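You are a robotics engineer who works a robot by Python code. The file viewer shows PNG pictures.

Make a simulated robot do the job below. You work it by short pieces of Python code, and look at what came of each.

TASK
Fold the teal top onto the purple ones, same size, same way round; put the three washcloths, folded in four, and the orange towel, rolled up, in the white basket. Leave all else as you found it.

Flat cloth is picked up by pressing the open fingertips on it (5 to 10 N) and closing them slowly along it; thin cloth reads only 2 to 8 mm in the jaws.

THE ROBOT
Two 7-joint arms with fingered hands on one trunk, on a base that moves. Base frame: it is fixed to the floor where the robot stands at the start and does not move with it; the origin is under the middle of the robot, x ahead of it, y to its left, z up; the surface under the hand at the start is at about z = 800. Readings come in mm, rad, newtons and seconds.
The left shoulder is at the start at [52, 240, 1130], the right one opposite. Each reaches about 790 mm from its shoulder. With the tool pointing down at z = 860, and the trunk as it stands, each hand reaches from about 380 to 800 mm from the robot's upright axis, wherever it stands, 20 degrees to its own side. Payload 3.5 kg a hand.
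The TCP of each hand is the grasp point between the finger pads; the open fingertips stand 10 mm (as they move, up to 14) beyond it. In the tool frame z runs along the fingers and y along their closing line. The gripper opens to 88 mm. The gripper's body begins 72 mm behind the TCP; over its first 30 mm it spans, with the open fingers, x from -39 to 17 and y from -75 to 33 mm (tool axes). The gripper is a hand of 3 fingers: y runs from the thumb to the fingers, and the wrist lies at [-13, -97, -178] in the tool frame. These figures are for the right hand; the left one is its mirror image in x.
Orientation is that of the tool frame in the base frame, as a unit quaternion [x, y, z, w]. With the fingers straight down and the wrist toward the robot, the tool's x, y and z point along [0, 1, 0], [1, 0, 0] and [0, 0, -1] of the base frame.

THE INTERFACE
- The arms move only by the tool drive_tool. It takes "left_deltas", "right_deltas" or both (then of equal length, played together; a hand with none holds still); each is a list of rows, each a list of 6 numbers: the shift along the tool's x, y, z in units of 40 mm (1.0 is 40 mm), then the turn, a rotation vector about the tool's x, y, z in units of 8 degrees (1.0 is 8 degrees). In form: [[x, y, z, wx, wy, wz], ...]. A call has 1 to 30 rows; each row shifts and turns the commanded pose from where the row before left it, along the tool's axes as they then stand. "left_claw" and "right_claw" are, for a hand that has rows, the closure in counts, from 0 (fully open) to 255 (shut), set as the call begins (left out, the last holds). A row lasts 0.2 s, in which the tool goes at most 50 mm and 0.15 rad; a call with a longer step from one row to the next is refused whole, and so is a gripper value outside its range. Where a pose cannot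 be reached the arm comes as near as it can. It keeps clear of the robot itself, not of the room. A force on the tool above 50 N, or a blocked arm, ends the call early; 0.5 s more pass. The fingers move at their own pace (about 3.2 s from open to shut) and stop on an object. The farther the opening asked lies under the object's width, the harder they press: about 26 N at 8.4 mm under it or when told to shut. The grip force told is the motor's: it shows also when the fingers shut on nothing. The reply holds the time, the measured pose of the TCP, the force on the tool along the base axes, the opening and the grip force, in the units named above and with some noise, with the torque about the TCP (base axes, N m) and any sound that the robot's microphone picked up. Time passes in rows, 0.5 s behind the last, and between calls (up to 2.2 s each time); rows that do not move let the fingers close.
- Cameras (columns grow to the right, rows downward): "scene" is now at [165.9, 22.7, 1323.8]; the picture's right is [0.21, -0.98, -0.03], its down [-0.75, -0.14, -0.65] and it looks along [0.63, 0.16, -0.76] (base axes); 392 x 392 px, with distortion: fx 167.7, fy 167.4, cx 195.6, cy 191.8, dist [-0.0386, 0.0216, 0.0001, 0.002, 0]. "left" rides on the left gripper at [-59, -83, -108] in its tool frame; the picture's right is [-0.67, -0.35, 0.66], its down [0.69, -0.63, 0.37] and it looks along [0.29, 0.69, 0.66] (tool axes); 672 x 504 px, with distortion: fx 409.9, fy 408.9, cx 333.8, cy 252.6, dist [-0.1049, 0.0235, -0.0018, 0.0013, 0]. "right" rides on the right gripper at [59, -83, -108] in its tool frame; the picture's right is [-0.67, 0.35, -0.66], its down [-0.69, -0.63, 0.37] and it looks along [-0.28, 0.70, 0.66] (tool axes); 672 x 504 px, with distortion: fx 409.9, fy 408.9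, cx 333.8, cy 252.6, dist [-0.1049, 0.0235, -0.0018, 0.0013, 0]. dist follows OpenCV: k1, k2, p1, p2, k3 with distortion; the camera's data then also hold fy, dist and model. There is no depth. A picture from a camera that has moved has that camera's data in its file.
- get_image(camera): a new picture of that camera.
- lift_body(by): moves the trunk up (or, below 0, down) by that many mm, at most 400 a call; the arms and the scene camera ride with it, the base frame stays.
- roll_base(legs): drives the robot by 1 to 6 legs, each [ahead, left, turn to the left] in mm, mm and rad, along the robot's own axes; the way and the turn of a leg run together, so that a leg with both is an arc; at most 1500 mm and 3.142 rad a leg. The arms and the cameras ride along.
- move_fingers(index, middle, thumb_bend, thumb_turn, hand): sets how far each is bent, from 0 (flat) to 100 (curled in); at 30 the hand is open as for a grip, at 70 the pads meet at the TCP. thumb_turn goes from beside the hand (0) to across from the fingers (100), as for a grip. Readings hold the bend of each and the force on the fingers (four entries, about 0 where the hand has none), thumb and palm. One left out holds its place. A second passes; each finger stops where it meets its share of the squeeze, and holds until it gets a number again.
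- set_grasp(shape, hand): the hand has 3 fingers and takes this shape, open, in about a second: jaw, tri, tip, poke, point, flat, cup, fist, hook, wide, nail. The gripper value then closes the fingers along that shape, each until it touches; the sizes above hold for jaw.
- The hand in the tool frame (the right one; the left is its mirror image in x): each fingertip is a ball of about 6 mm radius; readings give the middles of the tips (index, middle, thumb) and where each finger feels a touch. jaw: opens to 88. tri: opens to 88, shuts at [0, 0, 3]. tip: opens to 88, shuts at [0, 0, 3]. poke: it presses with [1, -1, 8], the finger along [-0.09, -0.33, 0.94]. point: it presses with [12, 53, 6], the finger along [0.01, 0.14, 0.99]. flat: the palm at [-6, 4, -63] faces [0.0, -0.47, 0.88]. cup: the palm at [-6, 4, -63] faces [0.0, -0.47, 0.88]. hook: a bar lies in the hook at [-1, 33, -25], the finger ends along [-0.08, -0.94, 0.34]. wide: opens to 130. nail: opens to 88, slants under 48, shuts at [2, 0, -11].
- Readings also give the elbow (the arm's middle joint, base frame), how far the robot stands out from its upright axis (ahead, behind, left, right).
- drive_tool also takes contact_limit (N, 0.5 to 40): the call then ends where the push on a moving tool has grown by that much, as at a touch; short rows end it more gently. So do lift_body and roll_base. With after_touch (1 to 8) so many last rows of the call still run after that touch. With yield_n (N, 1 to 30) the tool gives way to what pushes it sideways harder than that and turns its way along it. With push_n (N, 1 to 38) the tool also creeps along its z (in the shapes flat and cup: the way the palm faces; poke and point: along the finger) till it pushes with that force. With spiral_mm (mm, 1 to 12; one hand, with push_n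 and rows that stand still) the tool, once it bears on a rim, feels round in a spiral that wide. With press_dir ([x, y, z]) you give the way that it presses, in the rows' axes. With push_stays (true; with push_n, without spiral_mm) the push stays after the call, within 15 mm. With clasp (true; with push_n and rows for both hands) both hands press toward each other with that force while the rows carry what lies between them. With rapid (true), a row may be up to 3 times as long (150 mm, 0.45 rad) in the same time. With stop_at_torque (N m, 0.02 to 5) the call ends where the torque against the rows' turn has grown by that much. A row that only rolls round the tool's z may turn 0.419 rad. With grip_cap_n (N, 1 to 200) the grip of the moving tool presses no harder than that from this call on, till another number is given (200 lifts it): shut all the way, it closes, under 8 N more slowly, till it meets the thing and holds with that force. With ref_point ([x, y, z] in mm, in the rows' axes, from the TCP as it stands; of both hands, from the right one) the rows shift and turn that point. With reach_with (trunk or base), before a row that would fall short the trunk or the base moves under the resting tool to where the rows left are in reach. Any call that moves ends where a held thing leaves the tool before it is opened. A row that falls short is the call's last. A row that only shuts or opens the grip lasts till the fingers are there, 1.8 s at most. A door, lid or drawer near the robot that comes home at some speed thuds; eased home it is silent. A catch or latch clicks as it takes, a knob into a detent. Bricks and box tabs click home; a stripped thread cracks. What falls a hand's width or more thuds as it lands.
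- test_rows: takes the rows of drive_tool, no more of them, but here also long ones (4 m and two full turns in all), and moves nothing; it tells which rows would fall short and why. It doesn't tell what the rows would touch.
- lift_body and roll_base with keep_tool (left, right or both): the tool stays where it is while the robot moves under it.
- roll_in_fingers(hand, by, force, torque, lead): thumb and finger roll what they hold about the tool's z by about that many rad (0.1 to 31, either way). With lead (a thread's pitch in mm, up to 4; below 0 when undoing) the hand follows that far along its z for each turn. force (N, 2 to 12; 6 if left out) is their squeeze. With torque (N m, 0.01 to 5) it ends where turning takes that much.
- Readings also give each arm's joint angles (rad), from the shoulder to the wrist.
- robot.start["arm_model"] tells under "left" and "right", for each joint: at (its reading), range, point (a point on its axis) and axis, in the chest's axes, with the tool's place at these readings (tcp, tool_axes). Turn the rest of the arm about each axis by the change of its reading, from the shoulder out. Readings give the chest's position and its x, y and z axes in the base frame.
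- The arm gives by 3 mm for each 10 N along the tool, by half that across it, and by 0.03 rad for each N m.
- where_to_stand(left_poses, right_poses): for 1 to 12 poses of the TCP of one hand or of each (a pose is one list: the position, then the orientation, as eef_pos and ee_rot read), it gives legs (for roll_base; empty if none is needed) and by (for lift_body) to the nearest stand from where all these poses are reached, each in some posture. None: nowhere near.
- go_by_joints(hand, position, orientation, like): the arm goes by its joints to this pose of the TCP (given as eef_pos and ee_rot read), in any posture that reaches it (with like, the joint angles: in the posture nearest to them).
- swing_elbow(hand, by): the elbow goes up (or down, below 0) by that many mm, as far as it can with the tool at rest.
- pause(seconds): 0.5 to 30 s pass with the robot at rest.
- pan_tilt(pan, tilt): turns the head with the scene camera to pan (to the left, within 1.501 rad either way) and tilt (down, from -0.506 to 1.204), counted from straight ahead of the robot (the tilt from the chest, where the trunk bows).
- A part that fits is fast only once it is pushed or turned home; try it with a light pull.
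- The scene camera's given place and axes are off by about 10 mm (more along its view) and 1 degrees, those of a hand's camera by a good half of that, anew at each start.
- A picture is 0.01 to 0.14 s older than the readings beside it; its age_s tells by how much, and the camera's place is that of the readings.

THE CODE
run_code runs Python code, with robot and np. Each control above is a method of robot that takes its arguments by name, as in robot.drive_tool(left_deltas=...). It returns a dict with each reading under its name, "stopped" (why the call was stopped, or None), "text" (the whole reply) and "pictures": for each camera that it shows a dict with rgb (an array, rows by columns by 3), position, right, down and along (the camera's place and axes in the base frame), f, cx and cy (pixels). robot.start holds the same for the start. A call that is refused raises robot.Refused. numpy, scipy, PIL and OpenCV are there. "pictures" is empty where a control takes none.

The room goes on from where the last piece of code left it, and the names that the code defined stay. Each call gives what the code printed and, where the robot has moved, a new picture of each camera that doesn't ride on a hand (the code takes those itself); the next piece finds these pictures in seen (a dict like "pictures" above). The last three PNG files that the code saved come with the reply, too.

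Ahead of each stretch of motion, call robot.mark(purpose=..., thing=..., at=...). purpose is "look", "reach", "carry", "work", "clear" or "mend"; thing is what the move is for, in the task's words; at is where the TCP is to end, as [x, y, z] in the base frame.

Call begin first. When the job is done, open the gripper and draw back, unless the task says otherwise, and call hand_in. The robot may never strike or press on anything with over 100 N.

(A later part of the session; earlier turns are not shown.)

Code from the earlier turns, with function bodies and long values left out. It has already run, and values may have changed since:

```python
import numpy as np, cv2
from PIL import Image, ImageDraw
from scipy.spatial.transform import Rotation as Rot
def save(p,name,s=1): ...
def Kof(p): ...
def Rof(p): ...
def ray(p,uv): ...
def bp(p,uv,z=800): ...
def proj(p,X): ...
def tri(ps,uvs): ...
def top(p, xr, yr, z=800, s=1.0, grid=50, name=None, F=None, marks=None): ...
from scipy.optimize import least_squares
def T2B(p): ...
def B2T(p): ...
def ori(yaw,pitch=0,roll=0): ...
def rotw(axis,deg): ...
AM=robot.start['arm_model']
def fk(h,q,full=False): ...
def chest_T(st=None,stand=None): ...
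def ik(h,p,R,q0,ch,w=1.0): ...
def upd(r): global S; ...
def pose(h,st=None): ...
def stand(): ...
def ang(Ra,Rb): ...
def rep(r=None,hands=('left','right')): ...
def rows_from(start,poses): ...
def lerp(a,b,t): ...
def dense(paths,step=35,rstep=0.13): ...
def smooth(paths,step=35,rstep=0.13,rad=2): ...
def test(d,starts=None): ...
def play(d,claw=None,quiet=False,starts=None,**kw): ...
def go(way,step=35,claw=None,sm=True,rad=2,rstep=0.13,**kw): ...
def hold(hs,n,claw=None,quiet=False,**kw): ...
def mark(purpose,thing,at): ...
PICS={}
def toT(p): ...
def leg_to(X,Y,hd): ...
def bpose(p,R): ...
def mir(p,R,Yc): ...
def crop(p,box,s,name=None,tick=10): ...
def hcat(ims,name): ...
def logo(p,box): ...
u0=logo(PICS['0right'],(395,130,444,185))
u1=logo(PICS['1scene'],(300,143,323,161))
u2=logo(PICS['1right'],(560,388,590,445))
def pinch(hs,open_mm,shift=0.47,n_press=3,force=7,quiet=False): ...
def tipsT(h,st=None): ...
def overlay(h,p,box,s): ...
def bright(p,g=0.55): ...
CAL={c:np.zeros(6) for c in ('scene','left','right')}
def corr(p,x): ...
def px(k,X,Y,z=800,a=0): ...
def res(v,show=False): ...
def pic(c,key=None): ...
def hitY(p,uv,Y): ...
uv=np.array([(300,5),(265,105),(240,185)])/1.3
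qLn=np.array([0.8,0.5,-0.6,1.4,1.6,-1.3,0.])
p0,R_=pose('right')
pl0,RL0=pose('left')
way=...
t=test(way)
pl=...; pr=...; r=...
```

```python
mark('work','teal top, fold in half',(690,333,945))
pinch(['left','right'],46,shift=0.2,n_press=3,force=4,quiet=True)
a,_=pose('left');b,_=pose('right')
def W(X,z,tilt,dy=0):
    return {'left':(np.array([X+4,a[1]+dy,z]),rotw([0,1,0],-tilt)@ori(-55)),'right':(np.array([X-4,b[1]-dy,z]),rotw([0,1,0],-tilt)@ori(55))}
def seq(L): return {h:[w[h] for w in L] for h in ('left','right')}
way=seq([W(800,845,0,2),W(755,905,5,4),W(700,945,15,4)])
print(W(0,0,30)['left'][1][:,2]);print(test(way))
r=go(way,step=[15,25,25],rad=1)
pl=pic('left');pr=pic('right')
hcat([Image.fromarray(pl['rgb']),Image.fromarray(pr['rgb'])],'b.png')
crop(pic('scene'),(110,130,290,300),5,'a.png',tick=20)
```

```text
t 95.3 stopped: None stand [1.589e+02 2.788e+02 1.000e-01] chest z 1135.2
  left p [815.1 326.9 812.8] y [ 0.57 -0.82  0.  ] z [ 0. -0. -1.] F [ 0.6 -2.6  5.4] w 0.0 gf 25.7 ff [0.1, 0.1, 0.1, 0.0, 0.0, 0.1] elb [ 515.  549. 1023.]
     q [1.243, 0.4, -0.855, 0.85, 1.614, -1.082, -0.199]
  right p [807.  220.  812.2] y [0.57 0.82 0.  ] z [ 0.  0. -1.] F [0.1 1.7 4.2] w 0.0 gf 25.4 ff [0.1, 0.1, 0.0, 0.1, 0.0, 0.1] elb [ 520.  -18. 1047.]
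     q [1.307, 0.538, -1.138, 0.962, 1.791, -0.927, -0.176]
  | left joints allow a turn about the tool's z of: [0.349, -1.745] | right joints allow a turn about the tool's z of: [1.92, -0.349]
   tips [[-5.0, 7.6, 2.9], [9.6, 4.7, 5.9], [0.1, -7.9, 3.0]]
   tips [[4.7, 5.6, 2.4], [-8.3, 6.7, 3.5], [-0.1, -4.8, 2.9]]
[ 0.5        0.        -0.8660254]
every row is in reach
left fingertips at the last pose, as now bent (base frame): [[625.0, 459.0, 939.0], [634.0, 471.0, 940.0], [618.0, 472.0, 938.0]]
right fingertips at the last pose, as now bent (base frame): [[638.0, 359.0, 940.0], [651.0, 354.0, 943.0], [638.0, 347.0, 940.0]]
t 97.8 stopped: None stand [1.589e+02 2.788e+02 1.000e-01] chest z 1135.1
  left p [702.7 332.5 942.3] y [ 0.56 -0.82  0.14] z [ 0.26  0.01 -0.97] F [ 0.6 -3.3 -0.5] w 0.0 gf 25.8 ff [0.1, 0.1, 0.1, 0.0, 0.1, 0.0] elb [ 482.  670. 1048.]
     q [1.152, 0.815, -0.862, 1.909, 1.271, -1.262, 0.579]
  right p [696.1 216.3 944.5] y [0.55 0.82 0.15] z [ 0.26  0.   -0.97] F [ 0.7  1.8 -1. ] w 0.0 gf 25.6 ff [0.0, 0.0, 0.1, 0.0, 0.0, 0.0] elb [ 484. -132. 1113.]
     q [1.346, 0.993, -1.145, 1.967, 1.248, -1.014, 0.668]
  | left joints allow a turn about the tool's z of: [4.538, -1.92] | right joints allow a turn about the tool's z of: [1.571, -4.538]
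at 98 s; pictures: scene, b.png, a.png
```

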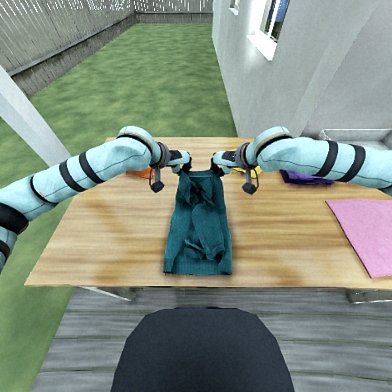

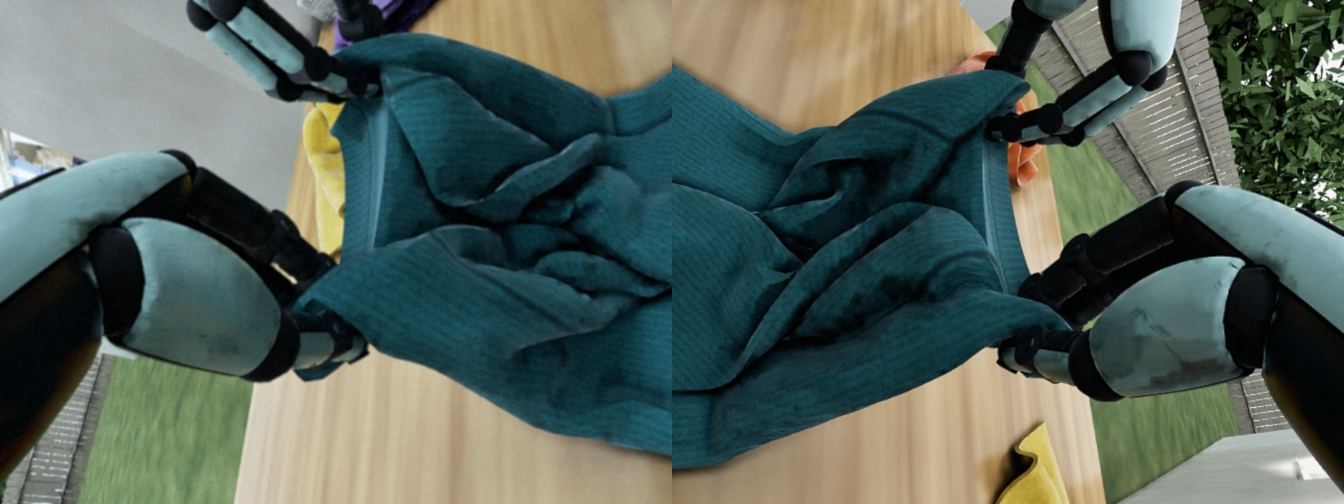

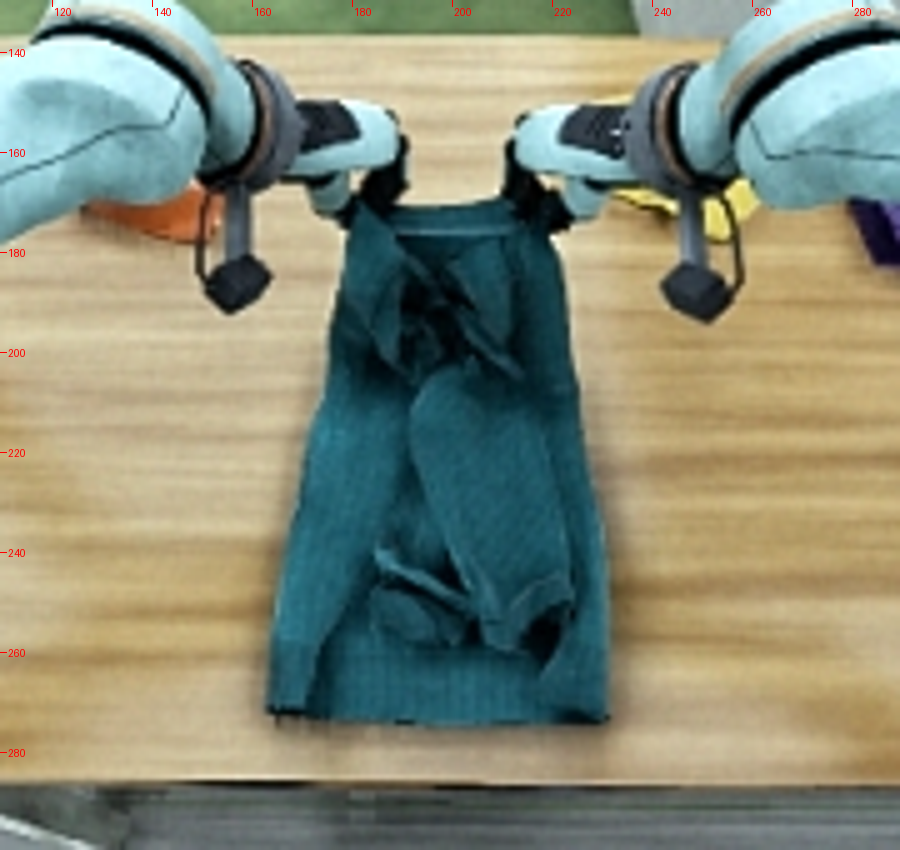

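```python
np.set_printoptions(suppress=True)
print(bp(pic('scene'),[(164,273),(197,274.5),(231,274)],805).round(0))
for X in (900,930,960,990,1020,1060):
    print(X,test({'left':[((X,520,870),ori(0))]}).split('\n')[0])
for k in ('0right','1right','1scene','2scene'): PICS['c'+k]=corr(PICS[k],CAL[k[1:]])
print(tri([PICS['c0right'],PICS['c1scene'],PICS['c1right']],[u0,u1,u2]))
hcat([top(PICS[k],(720,1020),(-340,-40),z=846,s=2.2,grid=25) for k in ('c0right','c2scene')],'a.png')
```

```text
[[439. 379. 805.]
 [435. 285. 805.]
 [436. 190. 805.]]
900 every row is in reach
930 left hand would fall short: row 1 (row 1: the arm is stretched; short by 14.0 mm and 0.052 rad; the last pose is in reach with the trunk moved by -150.0 mm; with reach_with the robot looks for a place from which the rows are in reach)
960 left hand would fall short: row 1 (row 1: the arm is stretched; short by 47.0 mm and 0.14 rad; the last pose is in reach with the trunk moved by -200.0 mm; with reach_with the robot looks for a place from which the rows are in reach)
990 left hand would fall short: row 1 (row 1: the arm is stretched; short by 80.0 mm and 0.227 rad; the last pose is in reach with the trunk moved by -150.0 mm; with reach_with the robot looks for a place from which the rows are in reach)
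1020 left hand would fall short: row 1 (row 1: the arm is stretched; short by 112.0 mm and 0.297 rad; no clear posture reaches the last pose from here; it does with the base 100.0 mm ahead and 0.0 to the left and the trunk moved by -150.0; with reach_with the robot looks for a place from which the rows are in reach)
1060 left hand would fall short: row 1 (row 1: the arm is stretched; short by 153.0 mm and 0.367 rad; no clear posture reaches the last pose from here; it does with the base 200.0 mm ahead and 0.0 to the left; with reach_with the robot looks for a place from which the rows are in reach)
(array([ 857.95237306, -222.91698297,  847.4050765 ]), [1.8147899122751543, 2.0654856726885336, 1.843772547479046])
at 98 s; pictures: scene, a.png
```

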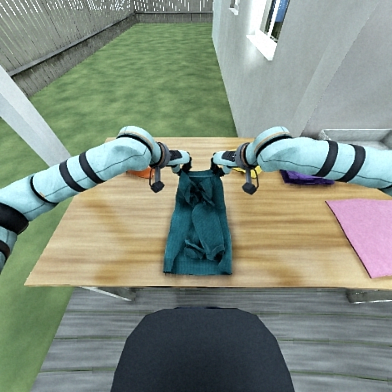

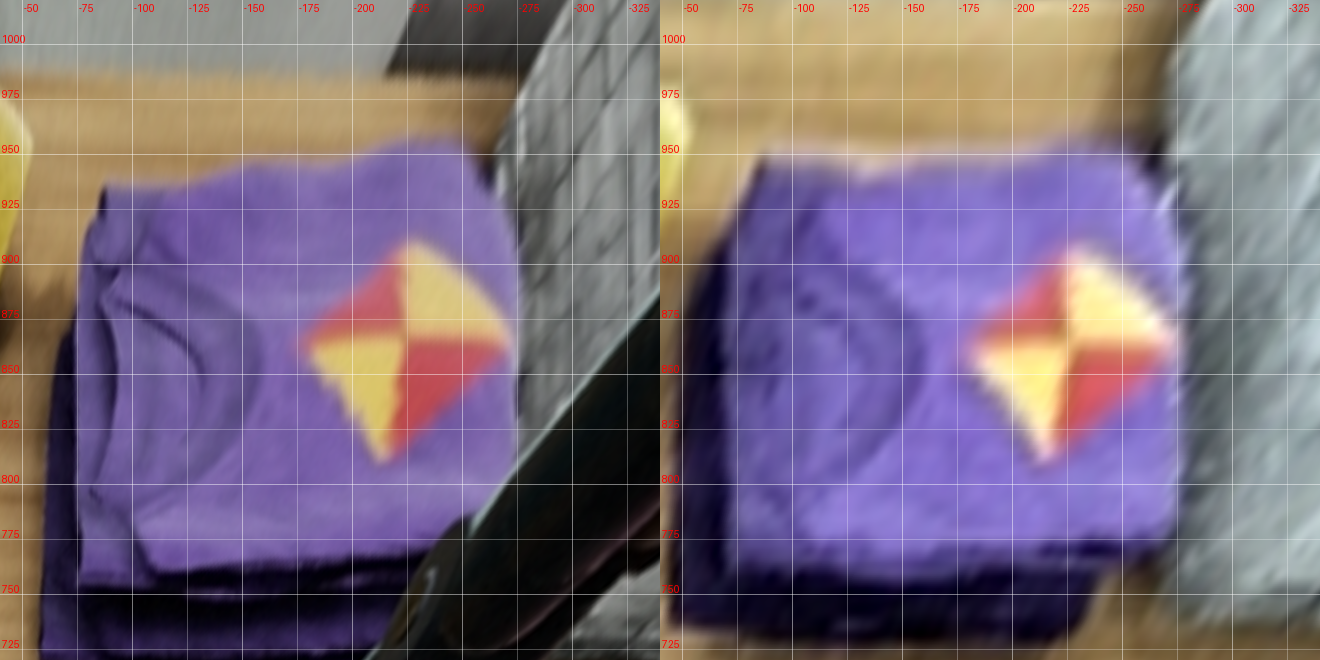

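```python
mark('work','teal top, fold in half',(482,335,850))
r=upd(robot.roll_base(legs=[leg_to(52,281,0)]));rep(r)
a=np.array([0,336.,0]);b=np.array([0,223.,0])
way=seq([W(530,905,30,0),W(492,862,42,0)])
print(test(way))
r=go(way,step=[22,18],rad=1)
pl=pic('left');pr=pic('right')
hcat([Image.fromarray(pl['rgb']),Image.fromarray(pr['rgb'])],'b.png')
p=pic('scene');crop(p,(140,160,260,270),8,'a.png',tick=20)
top(p,(380,750),(130,430),z=830,s=2.5,name='c.png',grid=25)
```

```text
t 100.0 stopped: None stand [ 52.7 280.    0.1] chest z 1135.2
  left p [594.9 333.1 943.6] y [ 0.56 -0.82  0.15] z [ 0.26  0.   -0.97] F [ 1.3 -2.9  0.6] w 0.0 gf 26.0 ff [0.1, 0.0, 0.1, 0.0, 0.0, 0.0] elb [ 377.  671. 1048.]
     q [1.152, 0.815, -0.862, 1.909, 1.271, -1.262, 0.579]
  right p [587.2 217.6 945.7] y [0.55 0.82 0.15] z [ 0.26  0.   -0.97] F [ 0.2  2.1 -0.2] w 0.0 gf 25.9 ff [0.0, 0.1, 0.1, 0.0, 0.0, 0.0] elb [ 377. -131. 1113.]
     q [1.346, 0.993, -1.145, 1.97, 1.248, -1.016, 0.672]
every row is in reach
left fingertips at the last pose, as now bent (base frame): [[424.0, 421.0, 858.0], [431.0, 433.0, 864.0], [419.0, 434.0, 856.0]]
right fingertips at the last pose, as now bent (base frame): [[435.0, 325.0, 858.0], [445.0, 318.0, 865.0], [436.0, 314.0, 858.0]]
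t 102.4 stopped: None stand [ 52.8 280.1   0.1] chest z 1135.6
  left p [498.3 335.4 860.6] y [ 0.42 -0.82  0.38] z [ 0.67 -0.   -0.75] F [ 1.7 -1.5  1.2] w 0.0 gf 26.1 ff [0.0, 0.1, 0.0, 0.0, 0.1, 0.1] elb [264. 696. 929.]
     q [0.593, 0.766, -0.97, 2.295, 0.155, -1.127, 0.7]
  right p [490.2 223.7 860.6] y [0.43 0.82 0.38] z [ 0.67 -0.01 -0.75] F [ 2.1 -1.7 -0.3] w 0.0 gf 25.7 ff [0.0, 0.0, 0.1, 0.0, 0.0, 0.0] elb [ 302. -148.  977.]
     q [0.792, 0.888, -1.21, 2.335, 0.089, -1.215, 1.007]
  | left joints allow a turn about the tool's z of: [4.363, -1.396] | right joints allow a turn about the tool's z of: [1.745, -3.142]
at 104 s; pictures: scene, b.png, a.png, c.png
```

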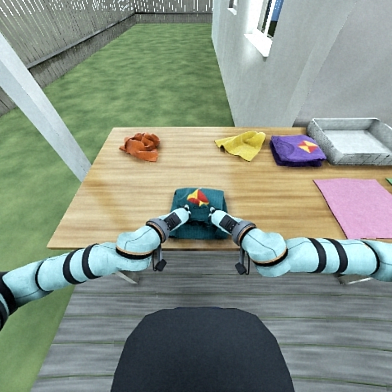

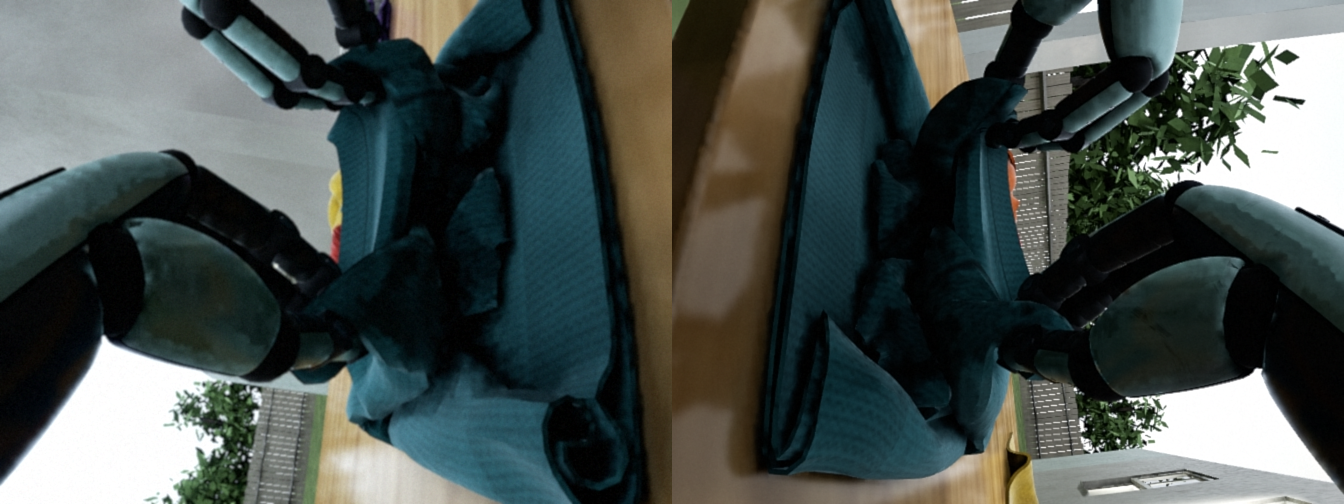

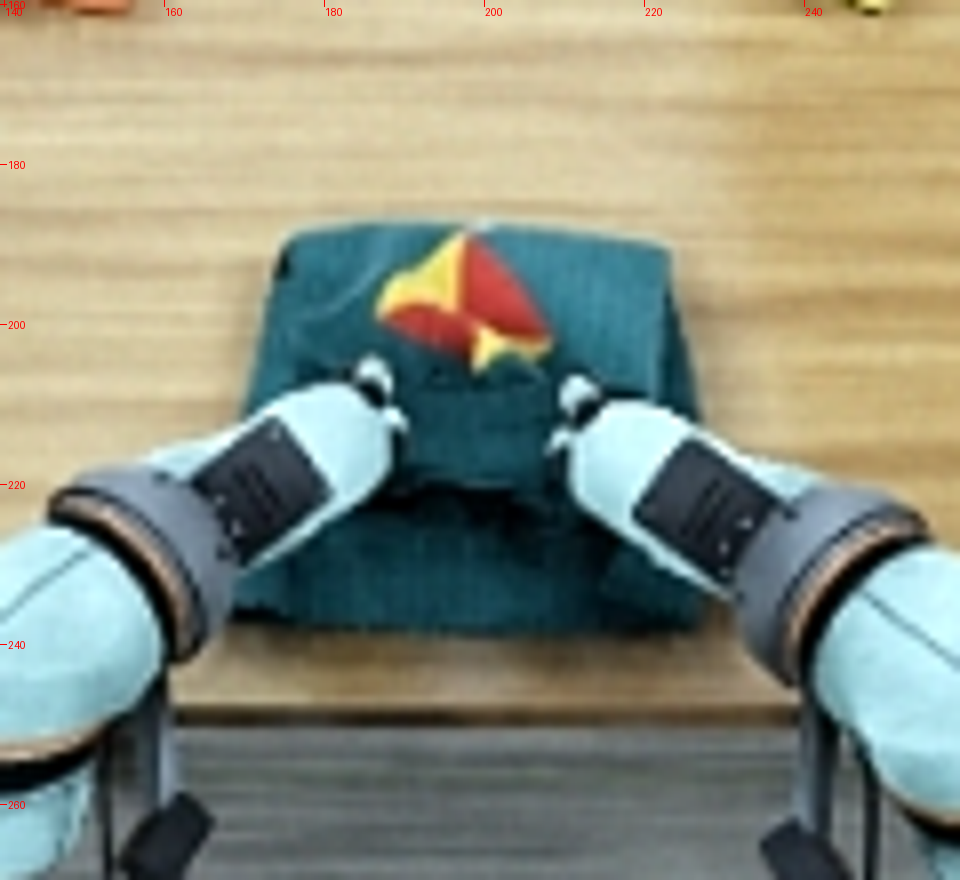

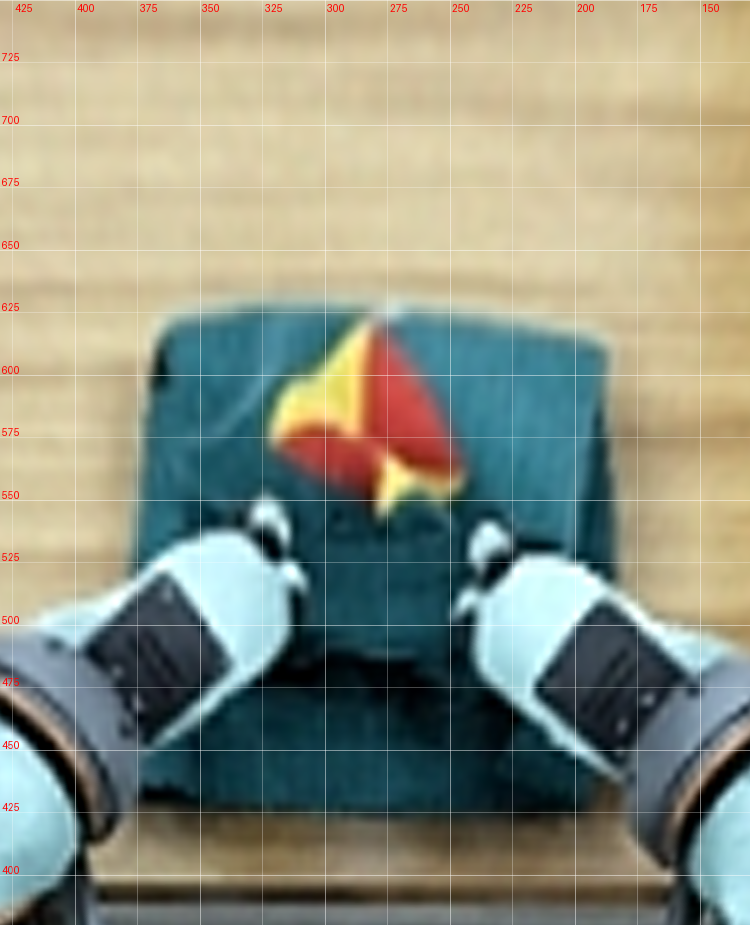

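```python
for tl in (45,52,60):
    w=W(462,842,tl);p_,R_=w['left'];print(tl,'cam',(p_+R_@[-59,-83,-108]).round(0),'wrist',(p_+R_@[13,-97,-178]).round(0),test(seq([w])).split('\n')[0])
```

```text
45 cam [322. 370. 851.] wrist [308. 423. 936.] every row is in reach
52 cam [322. 370. 833.] wrist [298. 423. 916.] every row is in reach
60 cam [325. 370. 813.] wrist [289. 423. 892.] every row is in reach
at 104 s; pictures: scene
```

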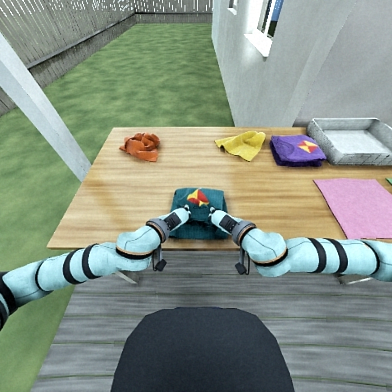

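```python
mark('work','teal top, fold in half',(465,336,840))
r=go(seq([W(475,850,50),W(463,840,56)]),step=14,rad=1)
pl=pic('left');pr=pic('right')
hcat([Image.fromarray(bright(pl)['rgb']),Image.fromarray(bright(pr)['rgb'])],'b.png')
p=pic('scene')
top(bright(p,.75),(380,750),(130,430),z=830,s=2.5,name='c.png',grid=25)
```

```text
t 104.8 stopped: None stand [ 52.8 280.1   0.1] chest z 1134.9
  left p [466.3 335.8 840.5] y [ 0.32 -0.82  0.48] z [ 0.83  0.   -0.56] F [ 1.  -1.8  1. ] w 0.0 gf 26.3 ff [0.1, 0.0, 0.0, 0.1, 0.1, 0.1] elb [204. 695. 897.]
     q [0.386, 0.728, -1.061, 2.267, -0.461, -0.976, 0.768]
  right p [458.8 222.6 840.3] y [0.32 0.82 0.48] z [ 0.83  0.   -0.56] F [ 1.5 -1.4 -1.1] w 0.0 gf 26.2 ff [0.1, 0.0, 0.0, 0.0, 0.0, 0.0] elb [ 254. -148.  936.]
     q [0.593, 0.843, -1.304, 2.297, -0.476, -1.175, 1.073]
  | left joints allow a turn about the tool's z of: [3.665, -1.396] | right joints allow a turn about the tool's z of: [1.745, -2.967]
at 106 s; pictures: scene, b.png, c.png
```

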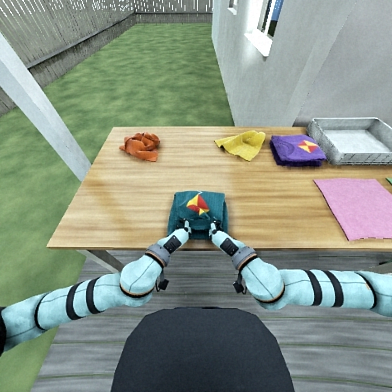

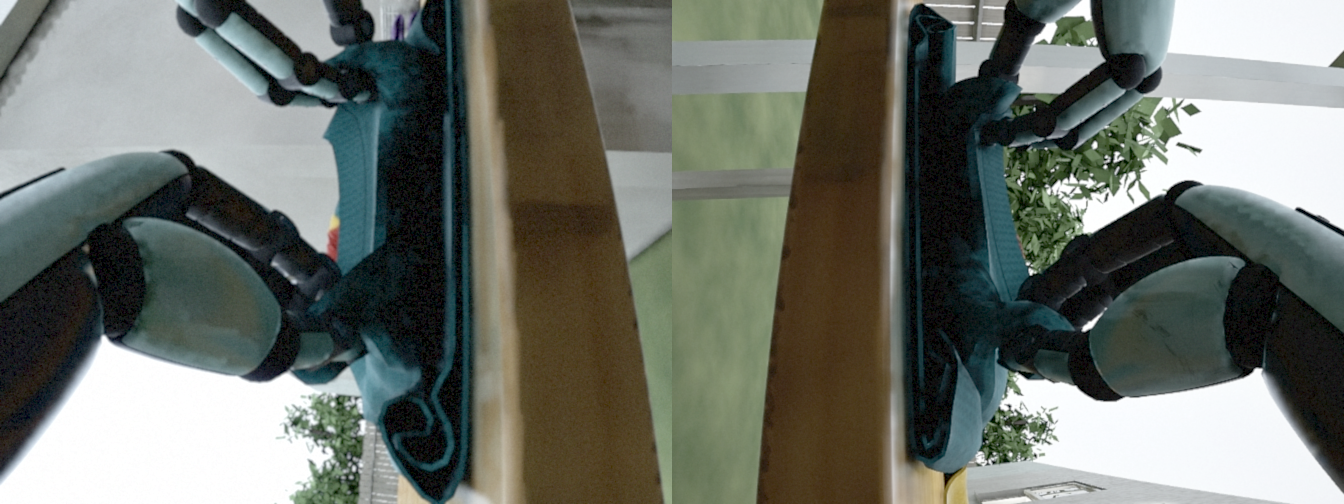

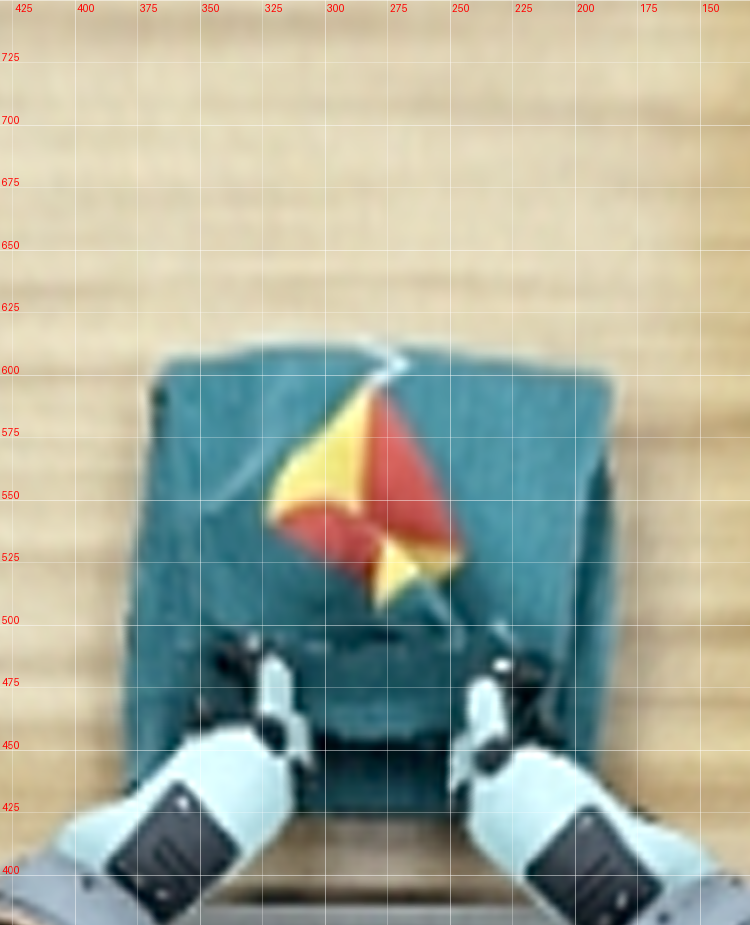

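```python
mark('work','teal top, fold in half',(502,336,845))
r=go(seq([W(485,872,56),W(506,872,58),W(498,846,60)]),step=14,rad=1)
pl=pic('left');pr=pic('right')
hcat([Image.fromarray(bright(pl)['rgb']),Image.fromarray(bright(pr)['rgb'])],'b.png')
p=pic('scene')
top(bright(p,.75),(380,750),(130,430),z=830,s=2.5,name='c.png',grid=25)
```

```text
t 108.3 stopped: None stand [ 52.8 280.1   0.1] chest z 1135.5
  left p [501.8 336.3 845.2] y [ 0.29 -0.82  0.5 ] z [ 0.87  0.   -0.5 ] F [ 0.3 -2.4  2.5] w 0.0 gf 26.0 ff [0.0, 0.0, 0.0, 0.0, 0.1, 0.1] elb [220. 691. 901.]
     q [0.435, 0.714, -1.023, 2.169, -0.532, -0.881, 0.798]
  right p [493.9 223.3 845.4] y [0.28 0.82 0.49] z [ 0.87  0.   -0.5 ] F [ 0.9 -0.7 -0.7] w 0.0 gf 25.5 ff [0.1, 0.0, 0.0, 0.0, 0.0, 0.1] elb [ 268. -144.  942.]
     q [0.641, 0.834, -1.272, 2.206, -0.531, -1.098, 1.093]
  | left joints allow a turn about the tool's z of: [3.491, -1.571] | right joints allow a turn about the tool's z of: [1.92, -2.967]
at 110 s; pictures: scene, b.png, c.png
```

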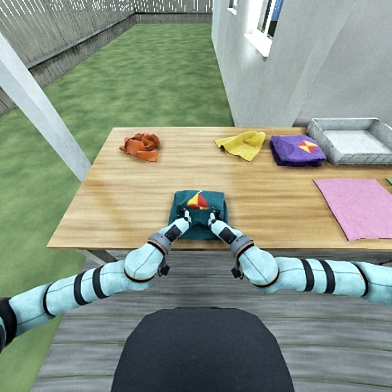

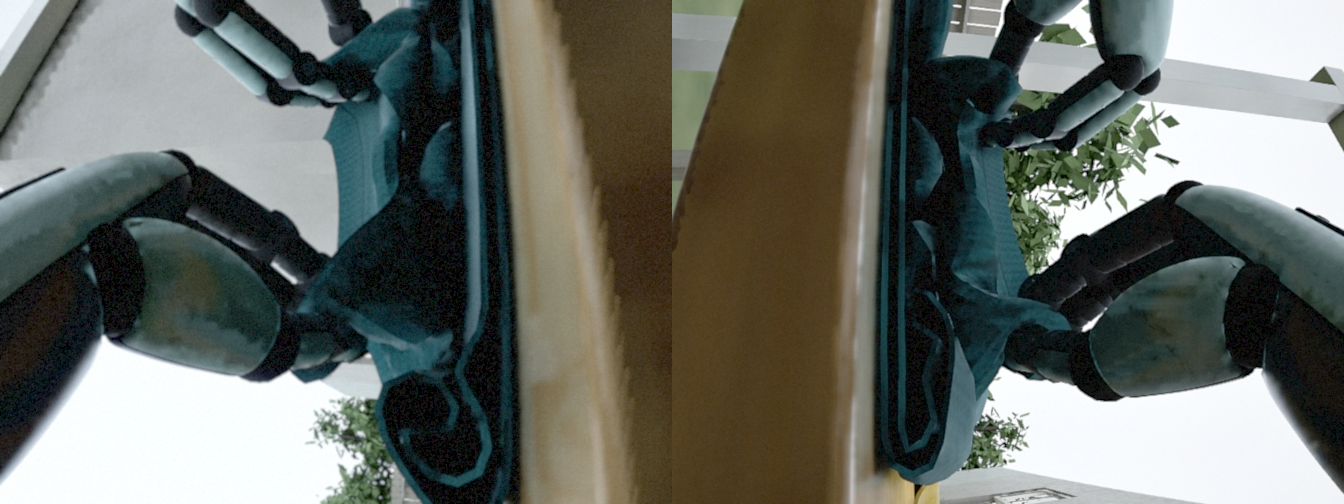

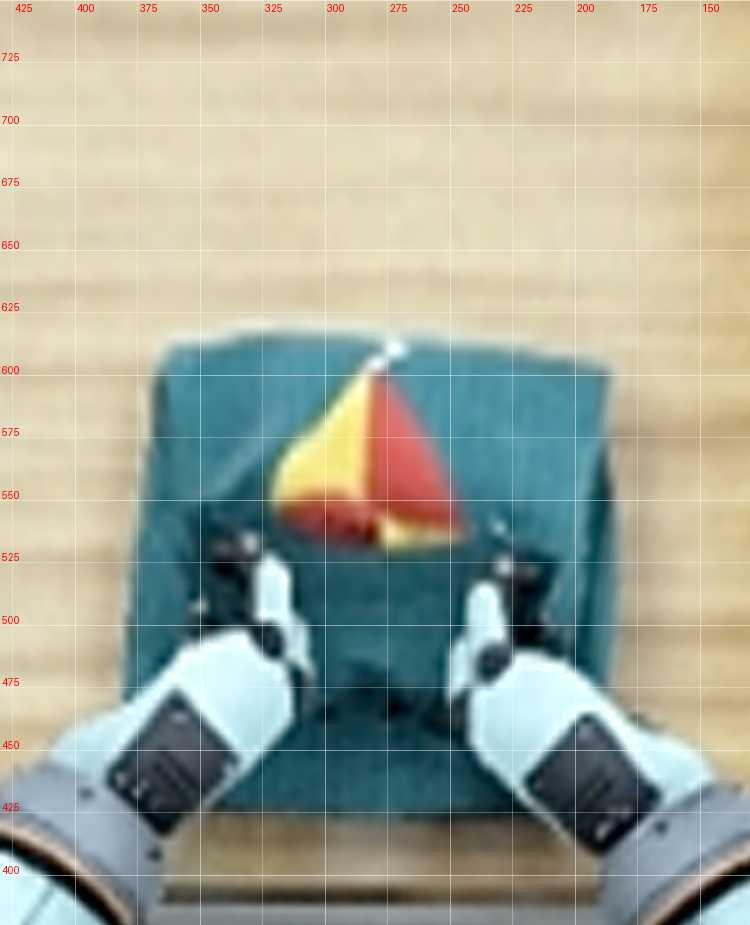

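```python
mark('work','teal top, fold in half',(480,336,838))
r=go(seq([W(477,838,60)]),step=12,rad=1,quiet=True)
mark('clear','teal top, shoulders',(440,370,900))
hold(['left','right'],5,claw=140,quiet=True)
way={'left':[((450,345,856),rotw([0,1,0],-55)@ori(-52)),((445,380,905),rotw([0,1,0],-25)@ori(-25))],
     'right':[((442,214,856),rotw([0,1,0],-55)@ori(55)),((437,180,905),rotw([0,1,0],-25)@ori(65))]}
print(test(way))
r=go(way,step=[15,25],rad=1)
pl=pic('left');pr=pic('right')
hcat([Image.fromarray(bright(pl)['rgb']),Image.fromarray(bright(pr)['rgb'])],'b.png')
p=pic('scene')
top(bright(p,.75),(380,750),(130,430),z=825,s=2.5,name='c.png',grid=25)
```

```text
left hand would fall short: row 2 (row 2: the arm would meet the robot's body; short by 18.0 mm and 0.209 rad; the last pose is in reach with the trunk moved by 50.0 mm; with reach_with the robot looks for a place from which the rows are in reach)
right hand would fall short: row 2 (row 2: joint 4 at its end (1 is at the shoulder); short by 34.0 mm and 0.314 rad; the last pose is in reach with the trunk moved by 50.0 mm; with reach_with the robot looks for a place from which the rows are in reach)
left fingertips at the last pose, as now bent (base frame): [[383.0, 450.0, 911.0], [386.0, 464.0, 913.0], [338.0, 468.0, 893.0]]
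right fingertips at the last pose, as now bent (base frame): [[394.0, 290.0, 904.0], [407.0, 286.0, 909.0], [388.0, 238.0, 898.0]]
t 116.5 stopped: None stand [ 52.8 280.1   0.1] chest z 1134.8
  left p [447.3 367.7 888.1] y [ 0.69 -0.56  0.46] z [ 0.57  0.03 -0.82] F [0.7 1.3 0.3] w 39.7 gf 0.0 ff [0.0, 0.0, 0.1, 0.0, 0.0, 0.0] elb [ 98. 574. 832.]
     q [0.024, 0.223, -0.555, 2.512, 0.182, -1.342, 0.293]
  right p [440.4 194.  882.7] y [0.38 0.87 0.31] z [ 0.61  0.01 -0.79] F [ 0.5 -1.8 -0.2] w 40.5 gf 0.0 ff [0.0, 0.1, 0.0, 0.0, 0.0, 0.0] elb [ 70.  78. 833.]
     q [-0.079, -0.101, -0.253, 2.51, 0.782, -1.546, -0.609]
  | left hand out of reach, approached as far as the arm can: row 7 (row 7: joint 4 at its end (1 is at the shoulder); short by 3.0 mm and 0.035 rad) | right hand out of reach, approached as far as the arm can: row 7 (row 7: the arm would meet the robot's body; short by 10.0 mm and 0.087 rad) | left joints allow a turn about the tool's z of: [6.283, -0.349] | right joints allow a turn about the tool's z of: [0.0, -5.76]
at 117 s; pictures: scene, b.png, c.png
```

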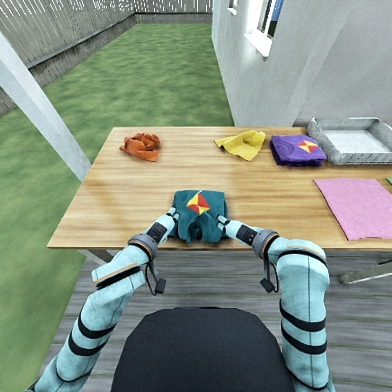

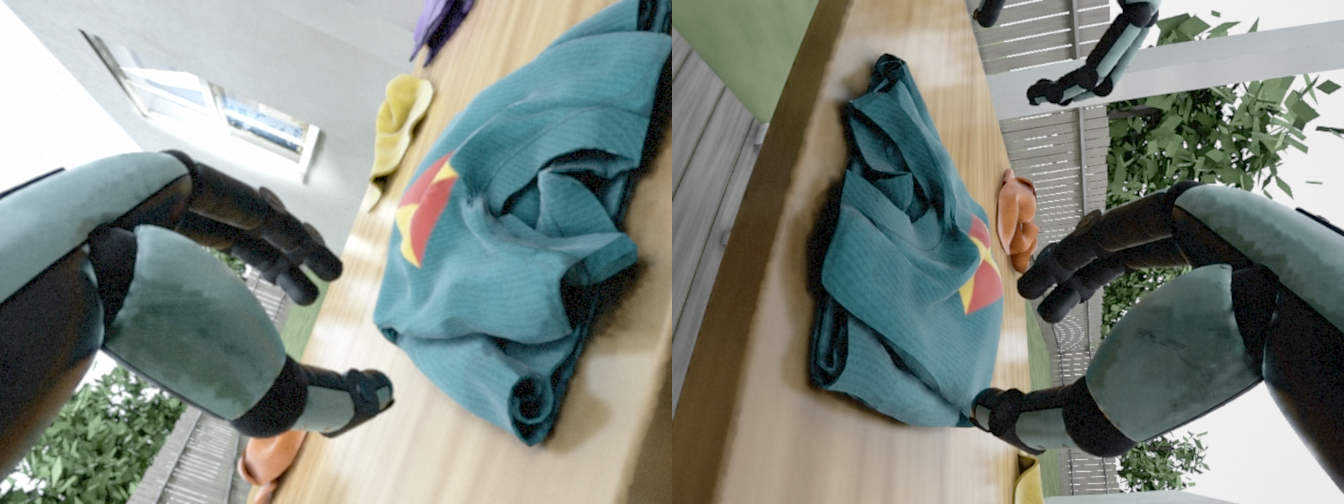

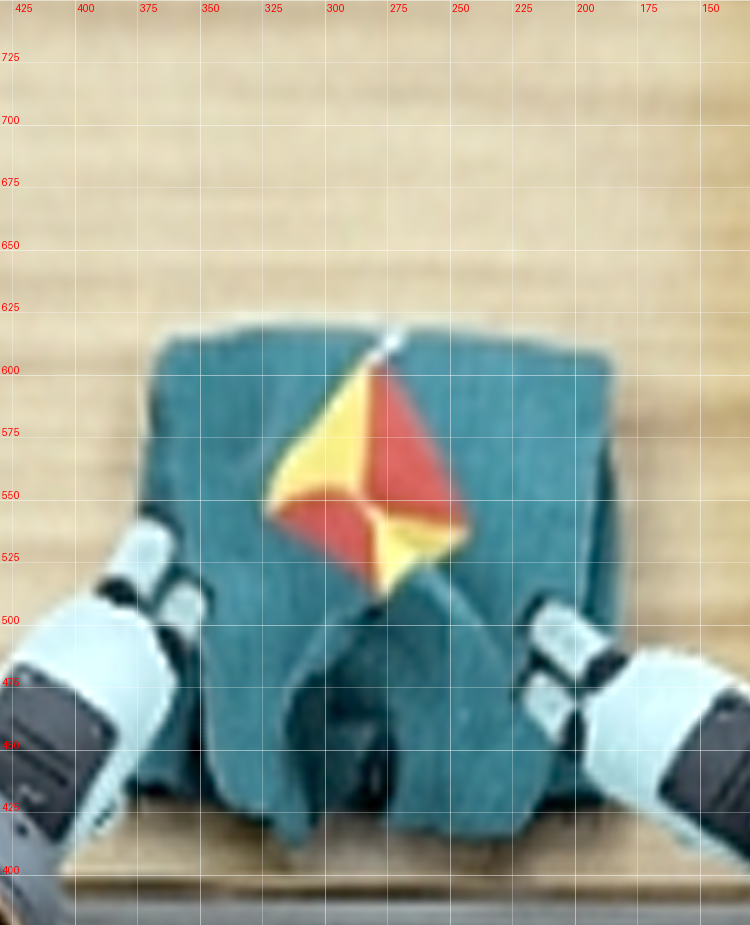

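```python
crop(bright(pl,.7),(360,0,672,460),2.2,'a.png',tick=20);crop(bright(pr,.7),(110,30,380,450),2.4,'b.png',tick=20)
hcat([top(bright(pl,.7),(390,640),(160,410),z=822,s=3,grid=25),top(bright(pr,.7),(390,640),(160,410),z=822,s=3,grid=25)],'c.png')
```

```text
at 117 s; pictures: a.png, b.png, c.png
```

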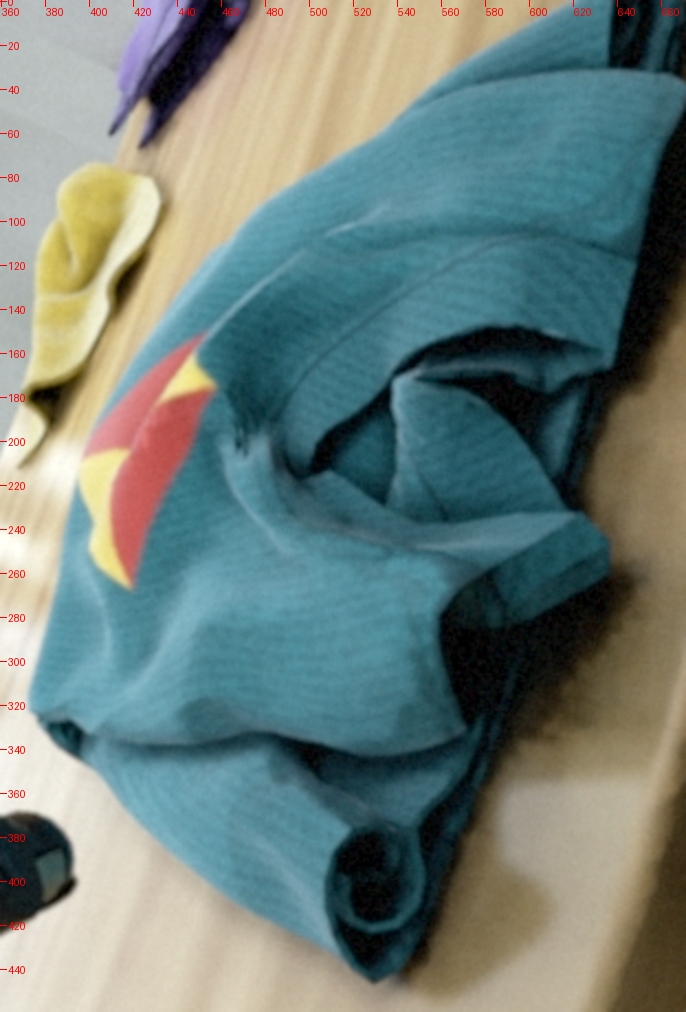

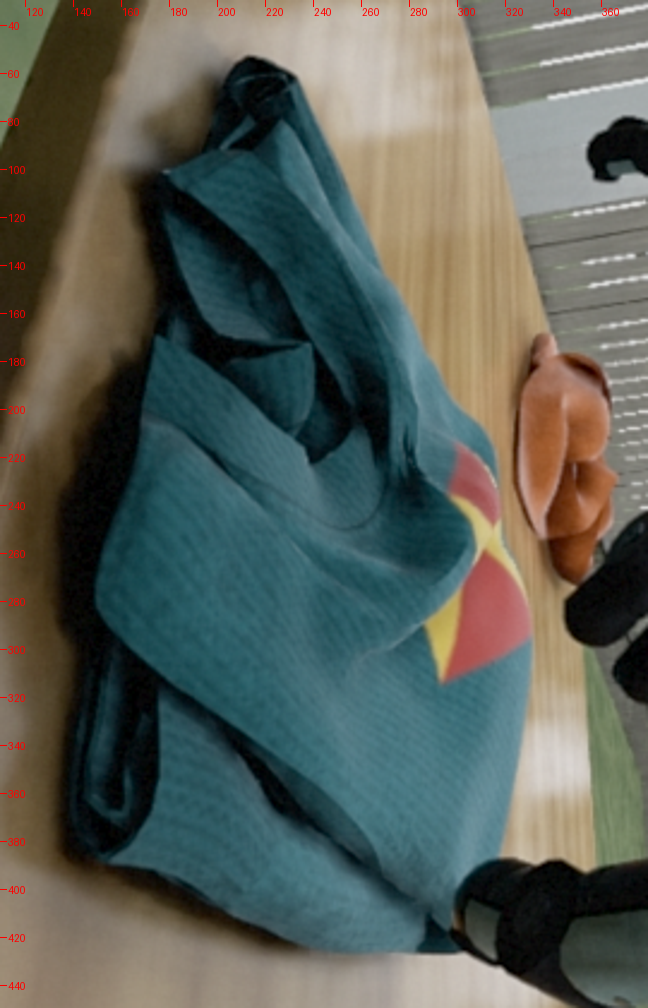

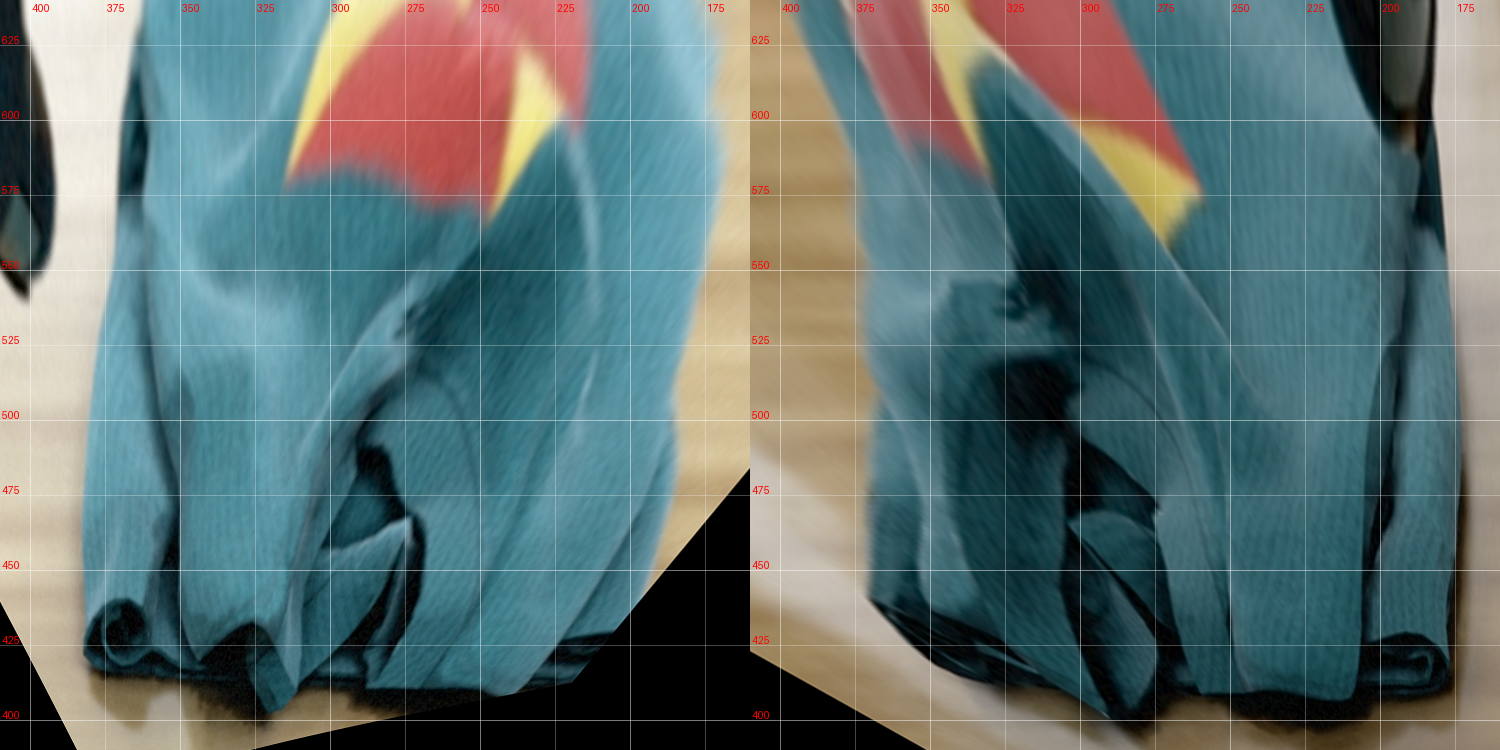

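```python
def rel(p,R,st):
    s=stand();Ra=rotw([0,0,1],s[2]-st[2]);return Ra@(np.array(p,float)-[st[0],st[1],0])+[s[0],s[1],0],Ra@R
import re
def probe(h,p,R,st):
    t=test({h:[rel(p,R,st)]}).split('\n')[0]
    m=re.search(r'short by ([\d.]+) mm',t)
    return ('ok' if t.startswith('every') else (m.group(1)+' '+t.split(';')[2][:75] if m else t[:100]))
for st in [(160,-60,-25),(160,-120,-15)]:
    print(st)
    for nm,h,p_,R in [('L110','left',(922,-110,872),ori(-110)),('L90','left',(922,-110,872),ori(-90)),('L70','left',(930,-110,872),ori(-70)),('L90t','left',(930,-110,872),rotw([0,1,0],-20)@ori(-90)),('L110t','left',(930,-110,872),rotw([0,1,0],-20)@ori(-110)),('L130t','left',(940,-110,872),rotw([0,1,0],-30)@ori(-130)),
                      ('R10','right',(768,-105,872),ori(-10)),('R0','right',(768,-105,872),ori(0)),('Rhi','right',(768,-270,1070),ori(-10)),('Lhi','left',(922,-270,1070),rotw([0,1,0],-20)@ori(-90)),('Lhi2','left',(922,-270,1070),rotw([0,1,0],-35)@ori(-60))]:
        print('  ',nm,probe(h,p_,R,st))
```

```text
(160, -60, -25)
   L110 46.0  the last pose is in reach with the trunk moved by -150.0 mm
   L90 23.0  the last pose is in reach with the trunk moved by -200.0 mm
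   L70 6.0  the last pose is in reach with the trunk moved by -100.0 mm
   L90t ok
   L110t 9.0  the last pose is in reach with the trunk moved by -150.0 mm
   L130t 15.0  the last pose is in reach with the trunk moved by -150.0 mm
   R10 251.0  the last pose is in reach with the trunk moved by -100.0 mm
   R0 4.0  another posture of the arm reaches the last pose
   Rhi ok
   Lhi 25.0  no clear posture reaches the last pose from here
   Lhi2 ok
(160, -120, -15)
   L110 62.0  no clear posture reaches the last pose from here
   L90 41.0  the last pose is in reach with the trunk moved by -150.0 mm
   L70 26.0  the last pose is in reach with the trunk moved by -200.0 mm
   L90t 6.0  the last pose is in reach with the trunk moved by -100.0 mm
   L110t 29.0  the last pose is in reach with the trunk moved by -200.0 mm
   L130t 35.0  the last pose is in reach with the trunk moved by -100.0 mm
   R10 223.0  another posture of the arm reaches the last pose
   R0 229.0  another posture of the arm reaches the last pose
   Rhi ok
   Lhi 39.0  no clear posture reaches the last pose from here
   Lhi2 ok
at 117 s; pictures: scene
```

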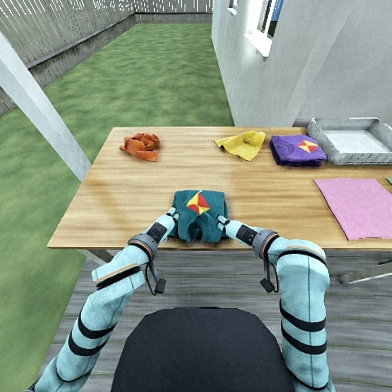

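```python
def iksoft(h,p,R,q0,ch,q4min=0.45):
    c,Rc=ch;pc=Rc.T@(np.array(p,float)-c);Rr=Rc.T@R
    lo,hi=np.array(AM[h]['range']).T;lo=lo+.05;hi=hi-.05;lo[3]=q4min;q0=np.clip(np.array(q0,float),lo+.01,hi-.01)
    def f(q):
        P,Rt=fk(h,q)
        return np.r_[P-pc,15*Rot.from_matrix(Rt@Rr.T).as_rotvec(),0.1*(q-q0)]
    s=least_squares(f,q0,bounds=(lo,hi),max_nfev=40)
    P,Rt=fk(h,s.x)
    return s.x,np.linalg.norm(s.fun[:3]),np.degrees(Rot.from_matrix(Rc@Rt@R.T).as_rotvec()),Rc@Rt
qf=np.array([1.3,0.3,-0.6,0.7,1.6,-1.2,-0.3])
for st in [(165,-40,-20),(165,-100,-20),(165,-160,-20),(165,-40,-30),(165,-100,-30),(165,0,-40),(165,-60,-40)]:
    ch=chest_T(stand=st);out=[]
    for nm,h,p_,R in [('L','left',(925,-110,872),ori(-115)),('Lhi','left',(925,-262,1060),ori(-115)),('R','right',(768,-105,872),ori(-10)),('Rhi','right',(768,-262,1060),ori(-10))]:
        q,e,w,_=iksoft(h,p_,R,qf,ch);out.append(f'{nm} e{e:.0f} {w.round(0)}')
    print(st,*out)
```

```text
(165, -40, -20) L e1 [ -5. -26.  14.] Lhi e1 [-21. -35.  23.] R e0 [0. 0. 0.] Rhi e0 [0. 0. 0.]
(165, -100, -20) L e1 [ -3. -23.  11.] Lhi e1 [-15. -30.  18.] R e0 [0. 0. 0.] Rhi e0 [0. 0. 0.]
(165, -160, -20) L e0 [ -0. -21.  10.] Lhi e1 [-10. -26.  15.] R e0 [ 3. -5.  2.] Rhi e0 [0. 0. 0.]
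(165, -40, -30) L e0 [ -3. -16.   8.] Lhi e1 [-14. -25.  16.] R e0 [ 1. -1.  0.] Rhi e0 [0. 0. 0.]
(165, -100, -30) L e0 [ -1. -14.   7.] Lhi e1 [-10. -21.  12.] R e0 [ 5. -8.  3.] Rhi e0 [0. 0. 0.]
(165, 0, -40) L e0 [ -2. -10.   5.] Lhi e1 [-12. -20.  13.] R e0 [  4. -11.   2.] Rhi e0 [-0. -4. -0.]
(165, -60, -40) L e0 [-1. -8.  4.] Lhi e0 [ -8. -16.  10.] R e1 [ 12. -19.   7.] Rhi e0 [ 0. -4.  0.]
at 117 s; pictures: none, as the robot has not moved
```

```python
def ok(way):
    t=test(way)
    if not t.startswith('every'): print(t)
    return t.startswith('every')
def gom(way,**kw):
    if not ok(way): raise SystemExit('not in reach')
    return go(way,**kw)
mark('reach','teal top, open end',(456,362,845))
way={'left':[((458,364,880),rotw([0,1,0],-10)@ori(-55)),((456,362,848),ori(-60))],'right':[((455,200,880),rotw([0,1,0],-10)@ori(76)),((455,204,848),ori(80))]}
r=gom(way,step=18,rad=1,claw={'left':92,'right':78})
pl=pic('left');pr=pic('right')
hcat([Image.fromarray(bright(pl,.7)['rgb']),Image.fromarray(bright(pr,.7)['rgb'])],'b.png')
hcat([top(bright(pl,.7),(390,640),(160,410),z=815,s=3,grid=25,marks=tipsT('left')),top(bright(pr,.7),(390,640),(160,410),z=815,s=3,grid=25,marks=tipsT('right'))],'c.png')
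```

```text
t 118.6 stopped: None stand [ 52.8 280.    0.1] chest z 1135.2
  left p [455.7 362.1 848.6] y [ 0.5  -0.86 -0.  ] z [-0.  0. -1.] F [ 1.6 -0.7  0.4] w 53.7 gf 0.0 ff [0.1, 0.0, 0.1, 0.1, 0.0, 0.1] elb [234. 597. 861.]
     q [0.443, 0.325, -0.319, 2.192, 1.398, -2.042, 0.452]
  right p [455.  202.9 848.3] y [ 0.18  0.98 -0.  ] z [ 0. -0. -1.] F [-1.5  0.7  1.2] w 60.2 gf 0.0 ff [0.1, 0.1, 0.1, 0.1, 0.1, 0.1] elb [251. -27. 866.]
     q [0.494, 0.309, -0.265, 2.084, 1.67, -2.154, 0.192]
  | left joints allow a turn about the tool's z of: [4.712, -1.222] | right joints allow a turn about the tool's z of: [1.396, -4.363]
at 119 s; pictures: scene, b.png, c.png
```

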